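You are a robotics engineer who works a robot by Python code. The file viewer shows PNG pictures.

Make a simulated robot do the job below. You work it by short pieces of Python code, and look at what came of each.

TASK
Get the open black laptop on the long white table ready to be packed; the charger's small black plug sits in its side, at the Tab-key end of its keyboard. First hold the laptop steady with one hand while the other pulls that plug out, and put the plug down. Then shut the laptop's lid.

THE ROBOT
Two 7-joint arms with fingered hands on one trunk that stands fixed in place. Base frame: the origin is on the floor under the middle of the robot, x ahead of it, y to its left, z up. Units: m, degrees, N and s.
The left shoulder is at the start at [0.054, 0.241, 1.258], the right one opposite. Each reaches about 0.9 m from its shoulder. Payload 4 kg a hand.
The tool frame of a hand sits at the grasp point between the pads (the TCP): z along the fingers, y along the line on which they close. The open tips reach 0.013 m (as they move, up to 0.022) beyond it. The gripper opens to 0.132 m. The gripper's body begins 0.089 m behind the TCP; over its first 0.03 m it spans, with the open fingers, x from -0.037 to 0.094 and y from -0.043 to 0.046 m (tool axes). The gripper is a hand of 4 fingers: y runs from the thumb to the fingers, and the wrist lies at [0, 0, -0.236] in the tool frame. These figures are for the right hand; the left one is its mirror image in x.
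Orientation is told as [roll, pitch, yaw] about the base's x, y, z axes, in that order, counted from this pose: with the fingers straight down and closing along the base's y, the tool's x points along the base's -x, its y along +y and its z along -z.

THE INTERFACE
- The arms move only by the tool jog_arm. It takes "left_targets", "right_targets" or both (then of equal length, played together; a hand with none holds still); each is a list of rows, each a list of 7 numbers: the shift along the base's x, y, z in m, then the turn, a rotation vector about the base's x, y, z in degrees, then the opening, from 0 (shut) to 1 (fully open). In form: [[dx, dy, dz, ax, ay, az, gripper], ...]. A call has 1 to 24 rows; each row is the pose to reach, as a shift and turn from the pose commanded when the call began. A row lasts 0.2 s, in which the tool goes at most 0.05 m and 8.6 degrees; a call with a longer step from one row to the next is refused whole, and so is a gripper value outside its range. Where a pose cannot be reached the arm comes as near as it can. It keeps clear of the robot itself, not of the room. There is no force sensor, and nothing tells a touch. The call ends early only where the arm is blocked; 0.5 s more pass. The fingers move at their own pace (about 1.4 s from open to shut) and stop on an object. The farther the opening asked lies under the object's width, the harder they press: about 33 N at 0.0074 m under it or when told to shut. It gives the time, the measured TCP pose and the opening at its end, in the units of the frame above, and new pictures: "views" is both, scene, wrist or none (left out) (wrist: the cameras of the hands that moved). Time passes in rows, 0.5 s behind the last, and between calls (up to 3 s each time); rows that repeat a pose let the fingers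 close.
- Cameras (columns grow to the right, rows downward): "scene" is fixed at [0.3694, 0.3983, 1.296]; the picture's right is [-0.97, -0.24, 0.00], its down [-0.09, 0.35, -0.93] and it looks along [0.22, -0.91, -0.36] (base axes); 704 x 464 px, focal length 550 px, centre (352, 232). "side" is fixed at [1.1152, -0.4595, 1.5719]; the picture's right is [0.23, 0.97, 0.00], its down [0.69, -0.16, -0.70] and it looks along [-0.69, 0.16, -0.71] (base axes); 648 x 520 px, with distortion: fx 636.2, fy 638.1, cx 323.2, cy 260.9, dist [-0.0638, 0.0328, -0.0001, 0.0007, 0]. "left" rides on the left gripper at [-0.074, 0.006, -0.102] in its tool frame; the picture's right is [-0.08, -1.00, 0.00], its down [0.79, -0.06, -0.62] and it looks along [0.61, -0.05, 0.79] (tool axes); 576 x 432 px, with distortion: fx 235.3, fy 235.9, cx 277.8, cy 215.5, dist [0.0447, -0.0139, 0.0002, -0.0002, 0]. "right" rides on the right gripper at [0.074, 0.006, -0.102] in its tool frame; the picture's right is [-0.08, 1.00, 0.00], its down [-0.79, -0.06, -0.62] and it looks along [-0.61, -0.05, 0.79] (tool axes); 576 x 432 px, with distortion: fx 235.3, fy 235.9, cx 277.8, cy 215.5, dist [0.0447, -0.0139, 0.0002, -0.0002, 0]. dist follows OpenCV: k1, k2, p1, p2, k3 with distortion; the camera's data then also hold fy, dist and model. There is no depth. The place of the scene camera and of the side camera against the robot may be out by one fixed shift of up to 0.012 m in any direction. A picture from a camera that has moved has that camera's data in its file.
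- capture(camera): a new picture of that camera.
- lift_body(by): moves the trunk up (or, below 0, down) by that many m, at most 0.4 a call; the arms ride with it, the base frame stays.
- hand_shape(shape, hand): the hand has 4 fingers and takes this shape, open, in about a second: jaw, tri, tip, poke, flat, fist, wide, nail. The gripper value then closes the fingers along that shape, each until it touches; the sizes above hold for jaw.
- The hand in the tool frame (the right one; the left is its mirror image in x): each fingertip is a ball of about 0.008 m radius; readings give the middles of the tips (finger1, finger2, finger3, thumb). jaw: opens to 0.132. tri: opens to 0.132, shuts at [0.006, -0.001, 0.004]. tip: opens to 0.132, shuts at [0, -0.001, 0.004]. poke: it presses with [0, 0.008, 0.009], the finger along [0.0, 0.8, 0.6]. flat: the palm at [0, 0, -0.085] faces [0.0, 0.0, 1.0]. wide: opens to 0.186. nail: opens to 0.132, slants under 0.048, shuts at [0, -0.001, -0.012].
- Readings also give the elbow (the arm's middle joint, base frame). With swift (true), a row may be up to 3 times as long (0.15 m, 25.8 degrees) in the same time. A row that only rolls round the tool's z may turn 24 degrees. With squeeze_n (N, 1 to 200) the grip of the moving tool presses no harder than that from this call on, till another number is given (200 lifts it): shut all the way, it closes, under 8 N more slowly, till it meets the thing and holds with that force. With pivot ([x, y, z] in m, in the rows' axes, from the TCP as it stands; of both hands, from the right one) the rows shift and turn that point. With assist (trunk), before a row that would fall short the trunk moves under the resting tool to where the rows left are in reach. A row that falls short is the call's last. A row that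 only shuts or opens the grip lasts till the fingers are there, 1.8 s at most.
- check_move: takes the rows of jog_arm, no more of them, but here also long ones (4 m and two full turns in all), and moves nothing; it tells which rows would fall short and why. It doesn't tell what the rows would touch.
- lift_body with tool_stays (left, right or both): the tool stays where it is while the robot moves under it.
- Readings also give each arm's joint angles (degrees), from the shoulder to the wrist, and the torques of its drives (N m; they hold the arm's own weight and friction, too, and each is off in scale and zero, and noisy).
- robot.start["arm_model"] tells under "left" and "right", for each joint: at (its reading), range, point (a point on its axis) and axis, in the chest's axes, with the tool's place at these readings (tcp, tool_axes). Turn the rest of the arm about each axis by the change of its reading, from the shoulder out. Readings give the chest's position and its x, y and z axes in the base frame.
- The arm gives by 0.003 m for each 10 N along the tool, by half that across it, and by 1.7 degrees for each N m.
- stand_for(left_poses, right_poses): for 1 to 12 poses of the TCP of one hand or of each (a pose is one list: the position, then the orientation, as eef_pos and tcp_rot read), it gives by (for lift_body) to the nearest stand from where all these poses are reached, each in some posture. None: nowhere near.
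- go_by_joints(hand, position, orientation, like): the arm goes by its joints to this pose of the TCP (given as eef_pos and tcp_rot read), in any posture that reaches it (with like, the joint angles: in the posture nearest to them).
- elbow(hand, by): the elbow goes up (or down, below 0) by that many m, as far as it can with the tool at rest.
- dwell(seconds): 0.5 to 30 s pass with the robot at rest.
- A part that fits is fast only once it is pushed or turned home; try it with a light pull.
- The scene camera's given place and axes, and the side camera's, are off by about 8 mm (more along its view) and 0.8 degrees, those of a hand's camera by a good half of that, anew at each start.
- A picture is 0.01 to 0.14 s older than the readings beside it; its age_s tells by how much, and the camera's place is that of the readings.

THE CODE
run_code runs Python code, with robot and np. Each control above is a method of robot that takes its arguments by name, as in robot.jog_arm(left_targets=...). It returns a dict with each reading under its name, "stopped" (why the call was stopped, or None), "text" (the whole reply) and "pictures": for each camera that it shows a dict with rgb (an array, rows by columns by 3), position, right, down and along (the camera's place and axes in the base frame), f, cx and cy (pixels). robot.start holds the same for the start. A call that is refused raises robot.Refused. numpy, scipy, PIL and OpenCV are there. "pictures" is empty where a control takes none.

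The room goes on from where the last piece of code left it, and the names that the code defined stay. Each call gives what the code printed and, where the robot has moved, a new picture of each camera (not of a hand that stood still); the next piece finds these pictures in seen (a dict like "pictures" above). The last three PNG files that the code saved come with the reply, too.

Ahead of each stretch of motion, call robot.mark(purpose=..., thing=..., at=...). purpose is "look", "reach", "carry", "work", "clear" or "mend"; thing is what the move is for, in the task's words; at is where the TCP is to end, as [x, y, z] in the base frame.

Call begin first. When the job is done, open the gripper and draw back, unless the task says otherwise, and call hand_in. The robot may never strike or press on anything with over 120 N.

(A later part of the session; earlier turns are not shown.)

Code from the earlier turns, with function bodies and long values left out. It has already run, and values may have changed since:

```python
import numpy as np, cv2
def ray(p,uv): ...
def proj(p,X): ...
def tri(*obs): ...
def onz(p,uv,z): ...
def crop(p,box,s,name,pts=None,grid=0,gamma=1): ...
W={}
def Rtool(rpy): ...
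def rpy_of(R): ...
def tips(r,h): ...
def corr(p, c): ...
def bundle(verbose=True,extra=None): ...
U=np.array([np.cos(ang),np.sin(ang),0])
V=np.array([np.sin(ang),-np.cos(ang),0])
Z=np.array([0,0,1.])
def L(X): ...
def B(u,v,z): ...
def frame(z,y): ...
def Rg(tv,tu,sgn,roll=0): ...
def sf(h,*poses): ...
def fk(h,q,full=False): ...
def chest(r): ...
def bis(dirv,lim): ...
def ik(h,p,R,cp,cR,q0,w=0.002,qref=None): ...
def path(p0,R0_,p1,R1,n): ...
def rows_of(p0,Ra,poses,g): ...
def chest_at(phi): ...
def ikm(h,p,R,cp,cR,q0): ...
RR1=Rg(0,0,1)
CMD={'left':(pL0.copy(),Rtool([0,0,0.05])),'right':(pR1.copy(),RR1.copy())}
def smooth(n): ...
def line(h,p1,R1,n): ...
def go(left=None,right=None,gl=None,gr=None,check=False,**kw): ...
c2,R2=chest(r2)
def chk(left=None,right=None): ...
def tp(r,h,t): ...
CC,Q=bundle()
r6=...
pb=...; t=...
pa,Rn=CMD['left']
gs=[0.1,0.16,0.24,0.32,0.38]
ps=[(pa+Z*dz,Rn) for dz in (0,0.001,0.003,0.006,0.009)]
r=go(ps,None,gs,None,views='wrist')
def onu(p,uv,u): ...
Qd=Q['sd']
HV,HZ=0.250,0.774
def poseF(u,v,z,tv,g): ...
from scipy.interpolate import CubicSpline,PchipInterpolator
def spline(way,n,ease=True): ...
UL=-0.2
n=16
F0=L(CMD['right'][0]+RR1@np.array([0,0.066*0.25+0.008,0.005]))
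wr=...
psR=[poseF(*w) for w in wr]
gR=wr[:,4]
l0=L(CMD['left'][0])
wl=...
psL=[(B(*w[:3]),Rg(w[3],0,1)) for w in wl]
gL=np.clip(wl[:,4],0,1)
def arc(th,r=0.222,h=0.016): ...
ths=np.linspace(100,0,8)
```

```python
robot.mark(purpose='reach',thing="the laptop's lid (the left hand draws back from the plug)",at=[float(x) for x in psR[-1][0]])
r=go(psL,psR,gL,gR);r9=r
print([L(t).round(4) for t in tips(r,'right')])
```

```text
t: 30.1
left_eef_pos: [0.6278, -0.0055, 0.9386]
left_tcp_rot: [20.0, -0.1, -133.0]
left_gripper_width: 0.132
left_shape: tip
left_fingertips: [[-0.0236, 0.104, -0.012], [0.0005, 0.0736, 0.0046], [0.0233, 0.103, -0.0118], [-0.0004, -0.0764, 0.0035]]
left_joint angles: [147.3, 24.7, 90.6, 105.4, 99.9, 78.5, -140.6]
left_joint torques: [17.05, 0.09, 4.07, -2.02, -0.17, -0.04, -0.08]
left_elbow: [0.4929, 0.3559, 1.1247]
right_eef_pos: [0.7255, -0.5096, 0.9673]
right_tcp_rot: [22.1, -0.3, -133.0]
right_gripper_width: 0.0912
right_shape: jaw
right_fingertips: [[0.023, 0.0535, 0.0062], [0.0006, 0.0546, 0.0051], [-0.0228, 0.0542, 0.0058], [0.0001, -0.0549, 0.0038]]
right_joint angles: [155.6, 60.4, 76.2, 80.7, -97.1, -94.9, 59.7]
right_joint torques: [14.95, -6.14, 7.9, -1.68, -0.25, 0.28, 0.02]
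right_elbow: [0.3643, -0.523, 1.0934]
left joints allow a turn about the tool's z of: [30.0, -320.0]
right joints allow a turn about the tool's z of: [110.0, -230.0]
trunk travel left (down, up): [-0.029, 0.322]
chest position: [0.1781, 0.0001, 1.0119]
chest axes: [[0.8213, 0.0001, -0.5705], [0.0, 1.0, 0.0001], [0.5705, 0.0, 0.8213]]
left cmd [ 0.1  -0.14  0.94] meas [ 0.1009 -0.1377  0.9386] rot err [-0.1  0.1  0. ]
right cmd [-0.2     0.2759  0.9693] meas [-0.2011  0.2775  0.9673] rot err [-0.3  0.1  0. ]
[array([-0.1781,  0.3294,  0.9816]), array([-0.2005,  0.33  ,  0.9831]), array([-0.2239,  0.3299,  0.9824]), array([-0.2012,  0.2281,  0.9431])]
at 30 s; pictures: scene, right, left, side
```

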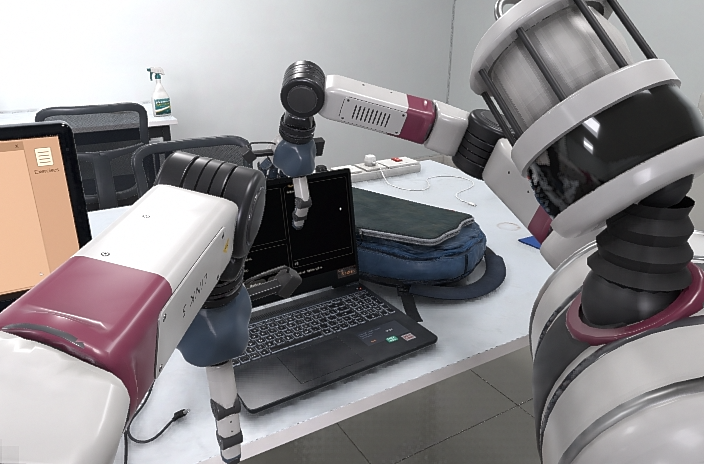

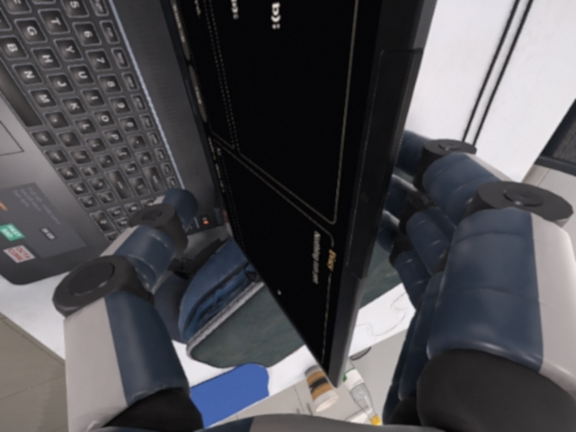

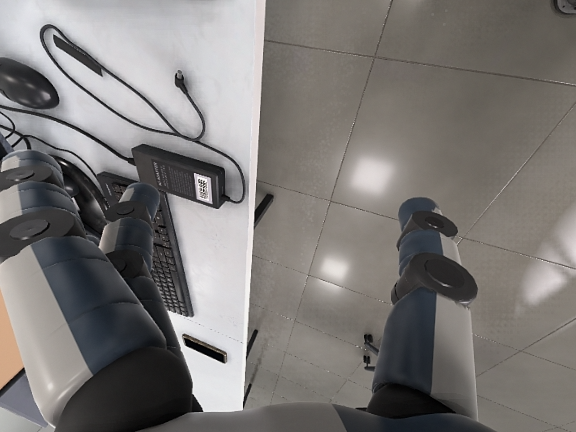

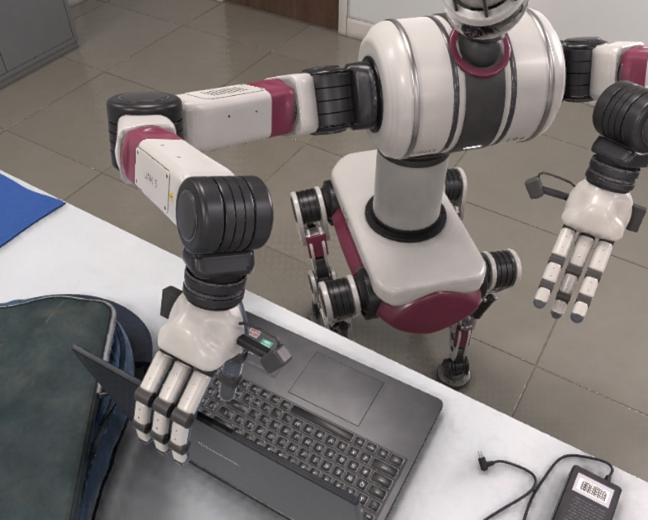

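```python
def arcpose(th,h=None,r_=0.216):
    if h is None: h=0.016+0.006*max(0,(th-50)/50)
    return poseF(UL,*arc(th,r_,h),2+20*min(th,100)/100,0.7)
robot.mark(purpose='work',thing="the laptop's lid (shut it)",at=[float(x) for x in arcpose(0)[0]])
ps=[arcpose(t) for t in (102,99,95.5,92,88)]
r=go(None,ps,None,None);r10=r
```

```text
t: 31.5
left_eef_pos: [0.6282, -0.0056, 0.9384]
left_tcp_rot: [19.9, -0.1, -133.1]
left_gripper_width: 0.132
left_shape: tip
left_fingertips: [[-0.0236, 0.104, -0.012], [0.0005, 0.0736, 0.0046], [0.0233, 0.103, -0.0118], [-0.0004, -0.0764, 0.0035]]
left_joint angles: [147.2, 24.6, 90.6, 105.3, 100.0, 78.5, -140.6]
left_joint torques: [17.25, 0.46, 4.4, -1.37, -0.2, -0.24, -0.18]
left_elbow: [0.4955, 0.3566, 1.1246]
right_eef_pos: [0.676, -0.464, 0.9744]
right_tcp_rot: [19.5, -0.1, -132.9]
right_gripper_width: 0.0934
right_shape: jaw
right_fingertips: [[0.0232, 0.0549, 0.0051], [-0.0004, 0.0546, 0.0043], [-0.0228, 0.0553, 0.0055], [0.0001, -0.0549, 0.0038]]
right_joint angles: [159.5, 63.9, 76.7, 93.5, -92.7, -100.7, 68.7]
right_joint torques: [13.54, -6.12, 7.08, -1.36, 0.14, -0.33, 0.06]
right_elbow: [0.3448, -0.5332, 1.0952]
right joints allow a turn about the tool's z of: [100.0, -240.0]
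trunk travel left (down, up): [-0.024, 0.327]
chest position: [0.1782, 0.0002, 1.0119]
chest axes: [[0.8214, 0.0, -0.5704], [0.0, 1.0, 0.0], [0.5704, 0.0, 0.8214]]
left cmd [ 0.1  -0.14  0.94] meas [ 0.1011 -0.1374  0.9384] rot err [-0.   0.1 -0.1]
right cmd [-0.2     0.2103  0.9771] meas [-0.2016  0.2102  0.9744] rot err [-0.   0.1  0.1]
at 31 s; pictures: scene, right, side
```

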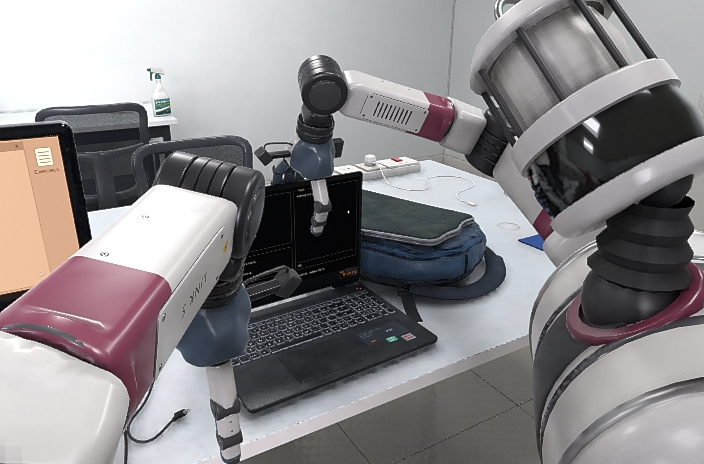

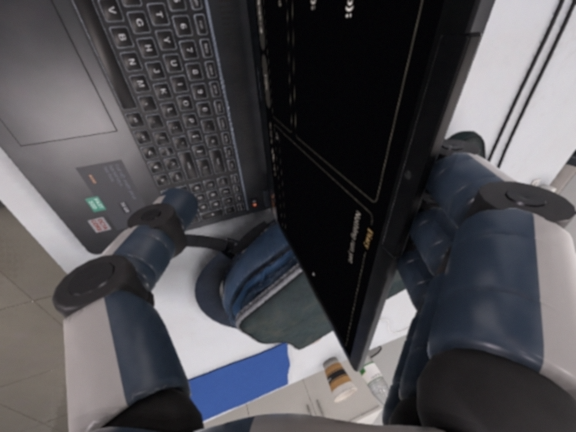

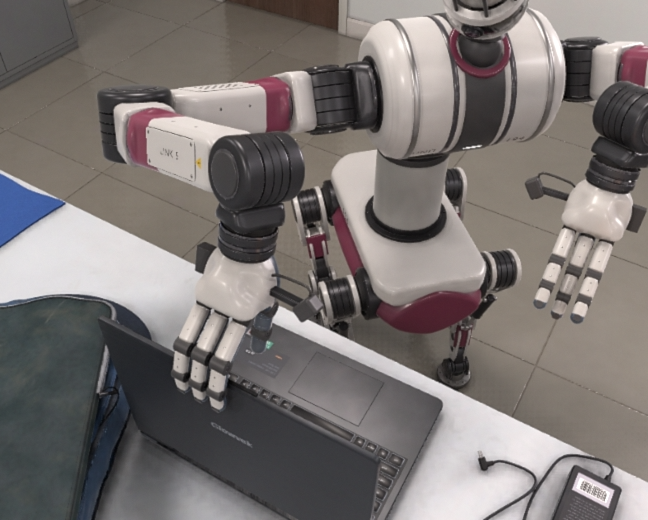

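```python
ths=[85,80,74,68,62,56,50,44,38,32,26,21,16,12,8.5,5.5,3,1.5]
ps=[arcpose(t) for t in ths]
t=chk(None,ps+[arcpose(-2)]);print(t)
if t.startswith('every row'):
    r=go(None,ps,None,None);r11=r
    print([L(t).round(4) for t in tips(r,'right')])
```

```text
every row is in reach
right fingertips at the last pose, as now bent (base frame): [[0.564, -0.327, 0.78], [0.549, -0.344, 0.78], [0.533, -0.36, 0.78], [0.468, -0.269, 0.778]]
t: 35.5
left_eef_pos: [0.6279, -0.0055, 0.9386]
left_tcp_rot: [19.9, -0.1, -133.1]
left_gripper_width: 0.132
left_shape: tip
left_fingertips: [[-0.0236, 0.104, -0.012], [0.0005, 0.0736, 0.0046], [0.0233, 0.103, -0.0118], [-0.0004, -0.0764, 0.0035]]
left_joint angles: [147.1, 24.6, 90.6, 105.3, 99.9, 78.5, -140.7]
left_joint torques: [17.83, 0.39, 3.7, -0.84, -0.3, -0.22, -0.15]
left_elbow: [0.4944, 0.3542, 1.1268]
right_eef_pos: [0.509, -0.3059, 0.7972]
right_tcp_rot: [2.4, 0.0, -133.1]
right_gripper_width: 0.0929
right_shape: jaw
right_fingertips: [[0.0229, 0.0542, 0.0059], [0.0, 0.054, 0.0053], [-0.0232, 0.0548, 0.006], [0.0003, -0.0562, 0.004]]
right_joint angles: [146.3, 72.5, 72.4, 134.1, -85.7, -88.4, 103.6]
right_joint torques: [9.99, -3.04, 6.39, -1.98, -0.13, 0.09, 0.03]
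right_elbow: [0.3184, -0.5612, 1.0404]
right joints allow a turn about the tool's z of: [70.0, -270.0]
trunk travel left (down, up): [-0.024, 0.327]
chest position: [0.1769, 0.0011, 1.0141]
chest axes: [[0.8225, 0.0, -0.5688], [0.0, 1.0, -0.0001], [0.5688, 0.0001, 0.8225]]
left cmd [ 0.1  -0.14  0.94] meas [ 0.101  -0.1377  0.9386] rot err [-0.   0.1 -0.1]
right cmd [-0.2    -0.0199  0.7985] meas [-0.1998 -0.0198  0.7972] rot err [-0.1 -0.1 -0.1]
[array([-0.177 ,  0.0347,  0.7936]), array([-0.1999,  0.0344,  0.7942]), array([-0.2231,  0.0352,  0.7935]), array([-0.1994, -0.0757,  0.7909])]
at 35 s; pictures: scene, right, side
```

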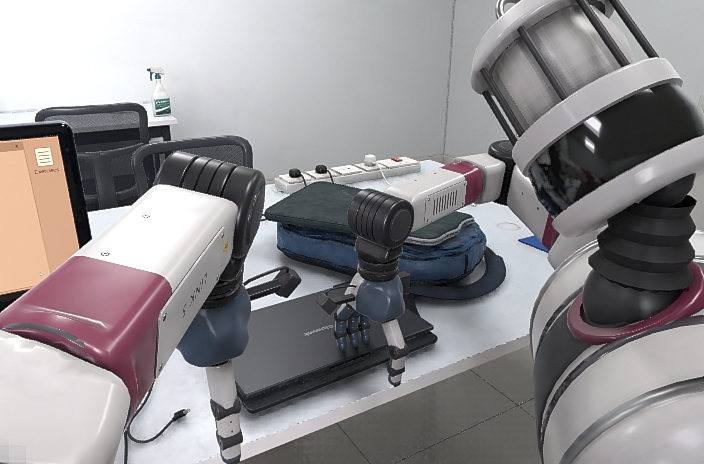

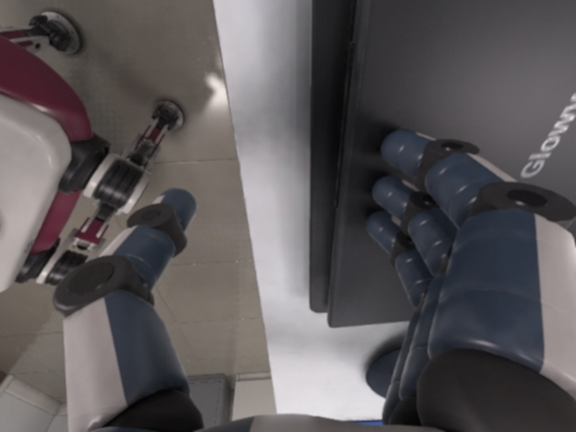

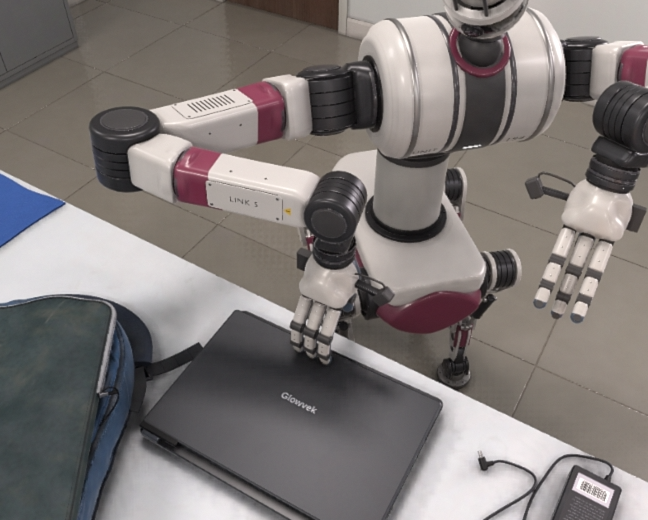

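```python
p,R=CMD['right']
ps=[(p-Z*d,R) for d in (0.004,0.008,0.011,0.0125)]
r=go(None,ps,None,None,views='both');r12=r
print([L(t).round(4) for t in tips(r,'right')])
crop(r['pictures']['scene'],(225,290,455,425),5,'a.png',gamma=.6)
crop(r['pictures']['right'],(270,180,450,360),5,'b.png',gamma=.6)
```

```text
t: 36.7
left_eef_pos: [0.6264, -0.0057, 0.9375]
left_tcp_rot: [19.9, -0.1, -133.1]
left_gripper_width: 0.132
left_shape: tip
left_fingertips: [[-0.0236, 0.104, -0.012], [0.0005, 0.0736, 0.0046], [0.0233, 0.103, -0.0118], [-0.0004, -0.0764, 0.0035]]
left_joint angles: [147.0, 24.6, 90.5, 105.2, 99.9, 78.4, -140.7]
left_joint torques: [18.39, -0.28, 3.63, -1.93, -0.14, -0.1, -0.13]
left_elbow: [0.4944, 0.3542, 1.1268]
right_eef_pos: [0.5108, -0.3064, 0.7906]
right_tcp_rot: [3.4, 0.1, -132.8]
right_gripper_width: 0.0914
right_shape: jaw
right_fingertips: [[0.0229, 0.0542, 0.0059], [0.0, 0.054, 0.0053], [-0.0228, 0.0544, 0.0051], [0.0003, -0.0562, 0.004]]
right_joint angles: [145.6, 72.4, 71.5, 134.5, -87.8, -87.5, 103.9]
right_joint torques: [5.19, -2.83, 2.09, -2.26, 0.02, -0.17, 0.19]
right_elbow: [0.3198, -0.5608, 1.0412]
right joints allow a turn about the tool's z of: [60.0, -270.0]
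trunk travel left (down, up): [-0.024, 0.327]
chest position: [0.1767, 0.0008, 1.0131]
chest axes: [[0.8233, -0.0005, -0.5676], [0.0, 1.0, -0.0008], [0.5676, 0.0007, 0.8233]]
left cmd [ 0.1  -0.14  0.94] meas [ 0.0998 -0.1386  0.9375] rot err [-0.   0.1 -0.1]
right cmd [-0.2    -0.0199  0.786 ] meas [-0.199  -0.0181  0.7906] rot err [-0.7 -0.9  0.2]
[array([-0.1759,  0.0363,  0.788 ]), array([-0.1988,  0.0361,  0.7885]), array([-0.2216,  0.0366,  0.7887]), array([-0.1988, -0.074 ,  0.7833])]
at 37 s; pictures: scene, right, side, a.png, b.png
```

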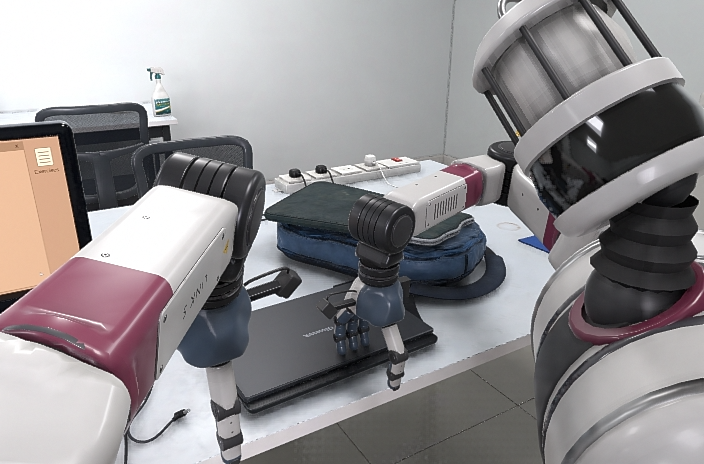

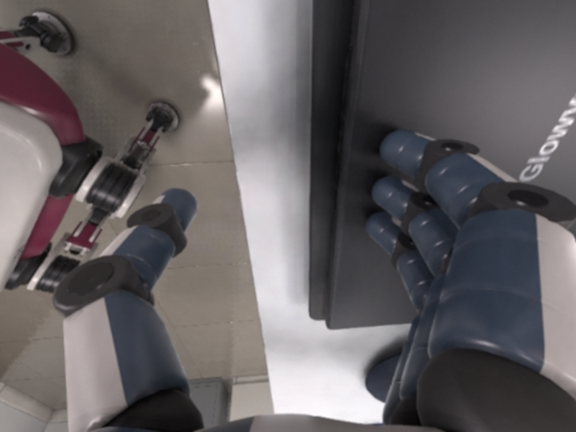

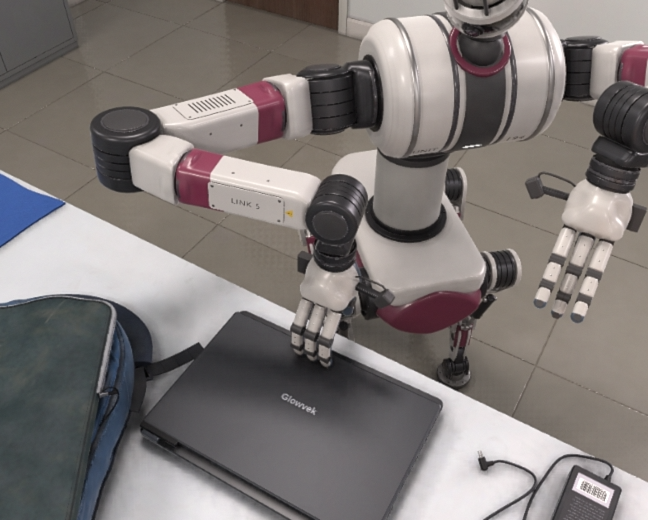

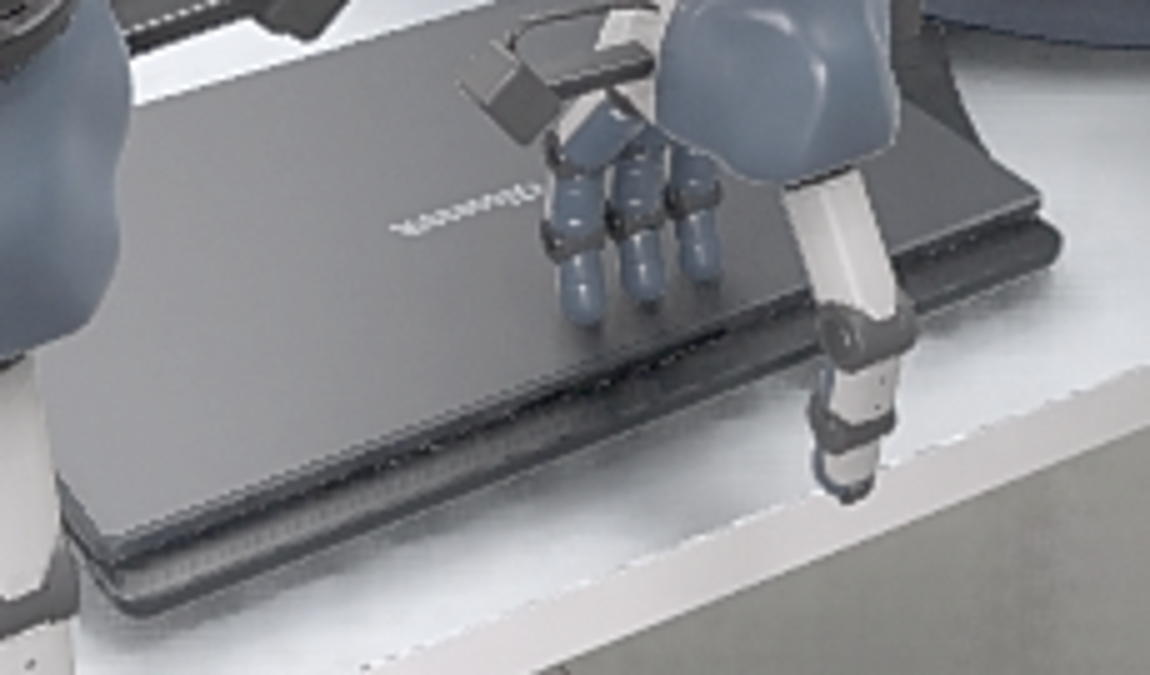

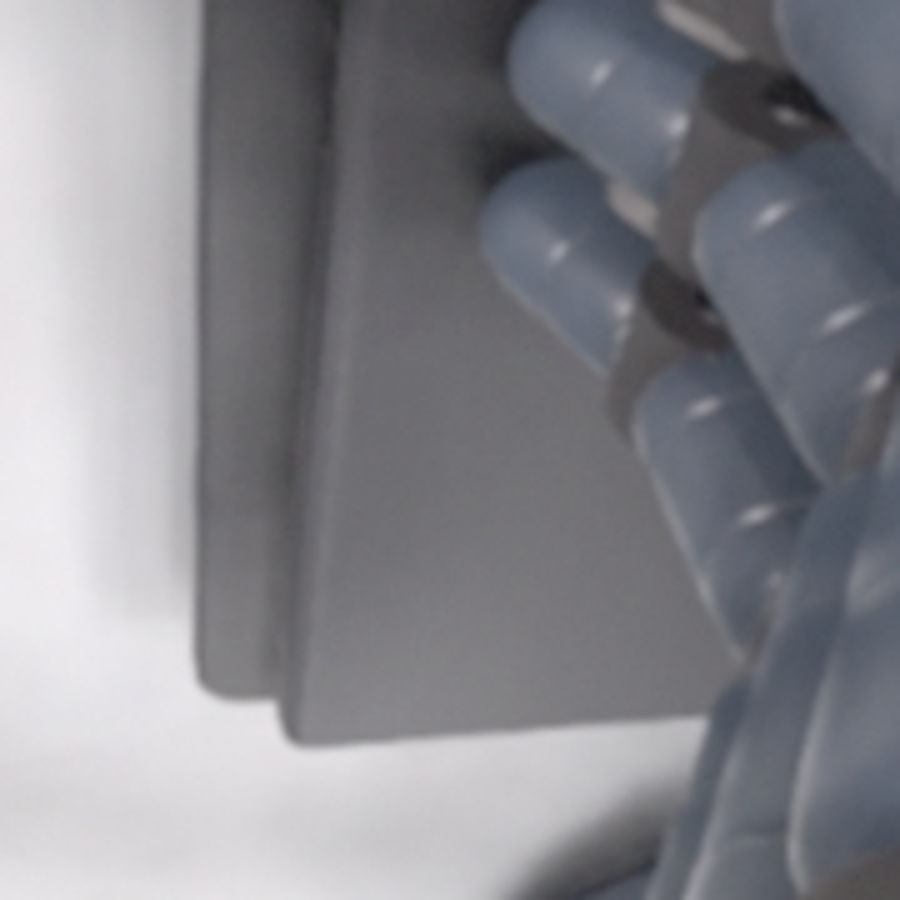

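```python
p,R=CMD['right']
n=7
pe=p+Z*0.125-0.02*U
ps=line('right',pe,Rg(5,0,1),n)
t=chk(None,ps);print(t)
if t.startswith('every row'):
    robot.mark(purpose='clear',thing="the laptop's lid",at=[float(x) for x in pe])
    r=go(None,ps,None,[0.7,0.72,0.8,0.88,0.95,1,1],views='both');r13=r
    ps_=r['pictures']['scene'];pd_=robot.capture(camera='side')['pictures']['side']
    crop(ps_,(215,270,455,425),5,'a.png',gamma=.6,grid=20)
    crop(pd_,(120,295,560,520),3,'b.png',gamma=.6,grid=20)
```

```text
every row is in reach
right fingertips at the last pose, as now bent (base frame): [[0.551, -0.341, 0.908], [0.535, -0.358, 0.908], [0.52, -0.375, 0.908], [0.455, -0.283, 0.9]]
t: 38.6
left_eef_pos: [0.6283, -0.0065, 0.936]
left_tcp_rot: [19.9, -0.1, -133.1]
left_gripper_width: 0.132
left_shape: tip
left_fingertips: [[-0.0236, 0.104, -0.012], [0.0005, 0.0736, 0.0046], [0.0233, 0.103, -0.0118], [-0.0004, -0.0764, 0.0035]]
left_joint angles: [148.1, 24.7, 91.1, 105.4, 100.3, 79.0, -140.4]
left_joint torques: [18.43, -0.06, 4.04, -1.74, -0.24, 0.02, -0.03]
left_elbow: [0.4941, 0.3566, 1.1233]
right_eef_pos: [0.495, -0.3222, 0.9079]
right_tcp_rot: [4.8, -0.1, -132.9]
right_gripper_width: 0.1315
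right_shape: jaw
right_fingertips: [[0.0233, 0.0739, 0.005], [0.0002, 0.0735, 0.0047], [-0.0226, 0.0735, 0.0049], [0.0004, -0.0762, 0.0035]]
right_joint angles: [161.2, 73.2, 80.6, 131.8, -70.3, -102.7, 102.1]
right_joint torques: [9.33, -6.76, 5.94, -3.6, -0.01, -0.15, 0.08]
right_elbow: [0.3037, -0.56, 1.0675]
right joints allow a turn about the tool's z of: [70.0, -270.0]
trunk travel left (down, up): [-0.024, 0.327]
chest position: [0.182, -0.0002, 1.0089]
chest axes: [[0.8145, 0.0, -0.5802], [0.0, 1.0, 0.0], [0.5802, 0.0, 0.8145]]
left cmd [ 0.1  -0.14  0.94] meas [ 0.1005 -0.1367  0.936 ] rot err [-0.   0.1 -0.1]
right cmd [-0.22   -0.0199  0.911 ] meas [-0.2213 -0.0189  0.9079] rot err [0.1 0.2 0.1]
at 39 s; pictures: scene, right, side, a.png, b.png
```

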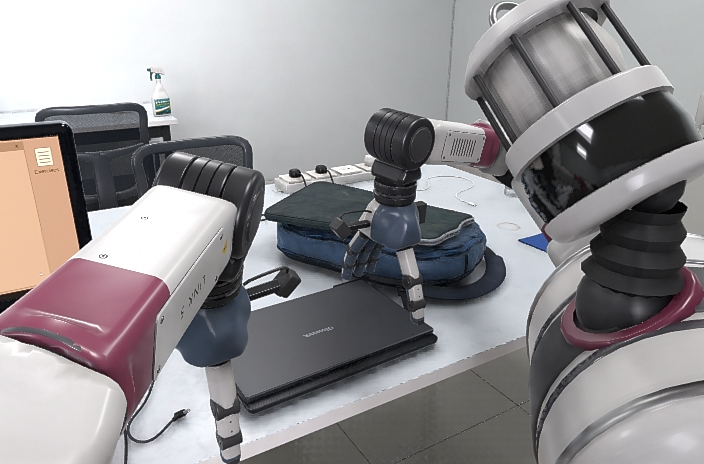

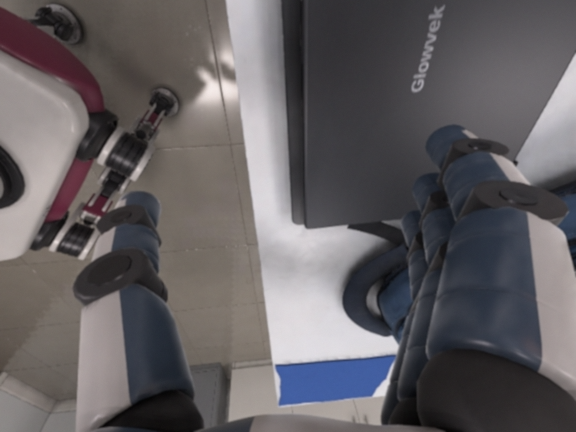

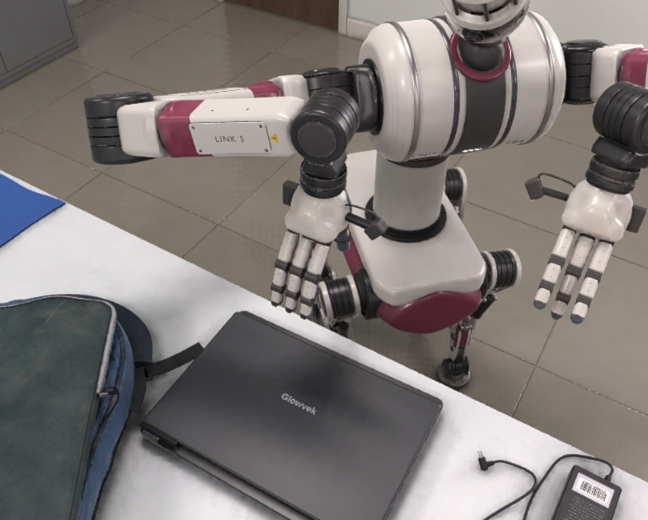

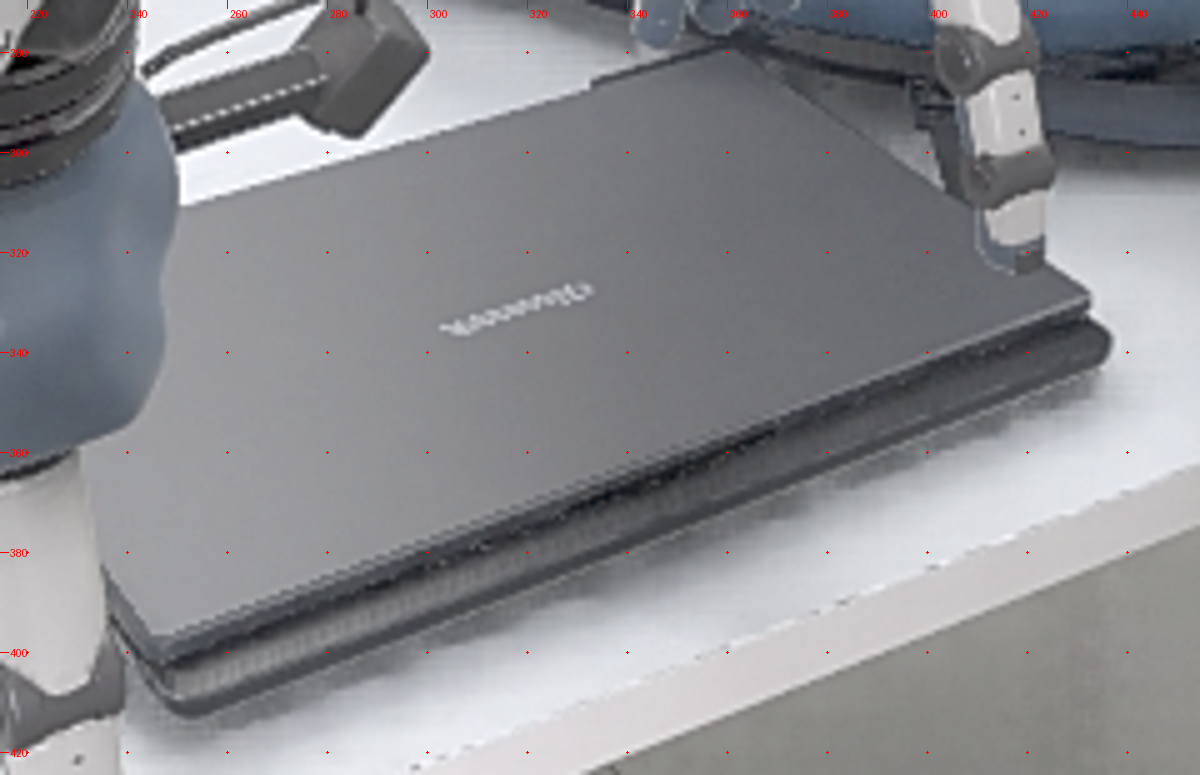

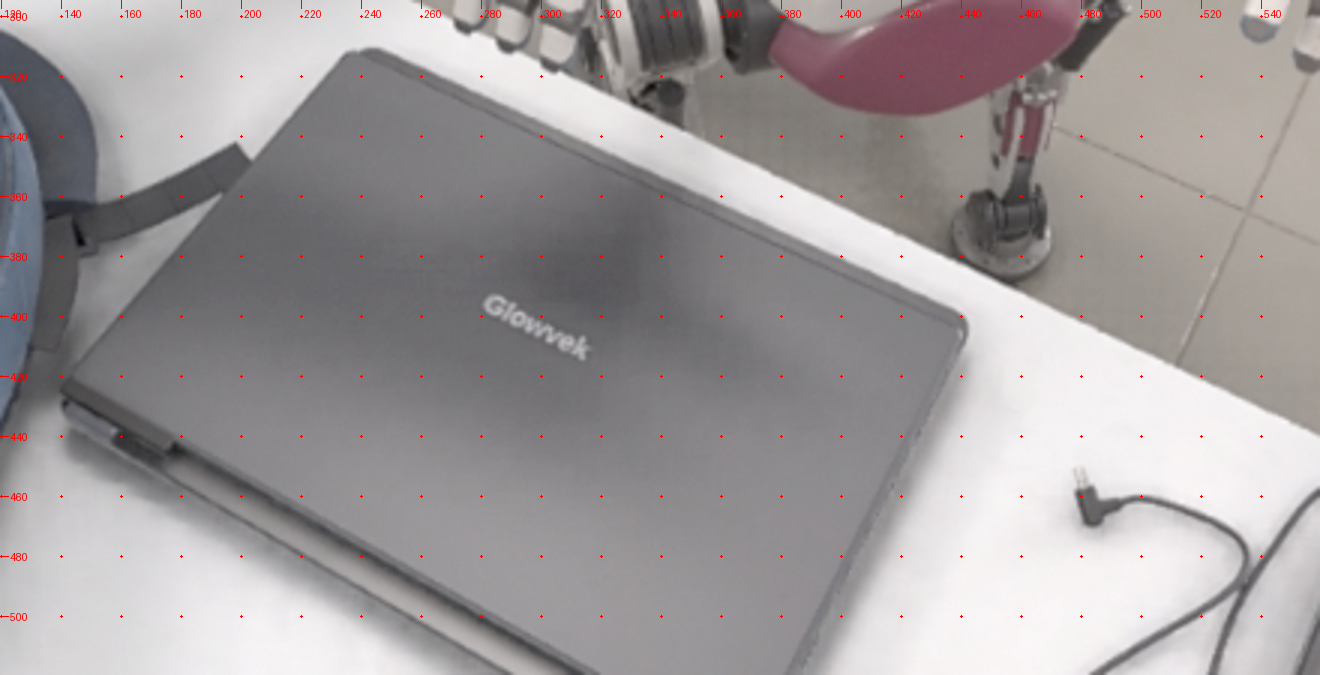

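```python
Qs,Qd=Q['sc'],Q['sd']
for n_,a,b in (('lid front left',(246,397),(438.5,403)),('lid front right',(432.5,328.5),(236.5,311.5)),('lid rear right',(360.5,280),(141.5,420.5)),('plug',(179,414.5),(483,463))):
    X,e=tri((Qs,a),(Qd,b));print(n_,L(X).round(4),e)
print('deck',L(W['FL']).round(4),L(W['kb_FL']).round(4))
```

```text
lid front left [-0.0012  0.0149  0.7817] [array([ 0.6, -0.3]), array([0.5, 0.4])]
lid front right [-0.3534  0.014   0.7792] [array([-0.1,  0.1]), array([-0.1, -0.1])]
lid rear right [-0.3559  0.2457  0.7774] [array([ 0.3, -0.3]), array([0.4, 0.5])]
plug [0.0859 0.059  0.7586] [array([ 0.4, -0.1]), array([0.3, 0.2])]
deck [-5.000e-04 -1.000e-04  7.692e-01] [-0.0099  0.1116  0.7715]
at 39 s; pictures: none, as the robot has not moved
```

Request:
hand_in()

```text
Handed in.
```

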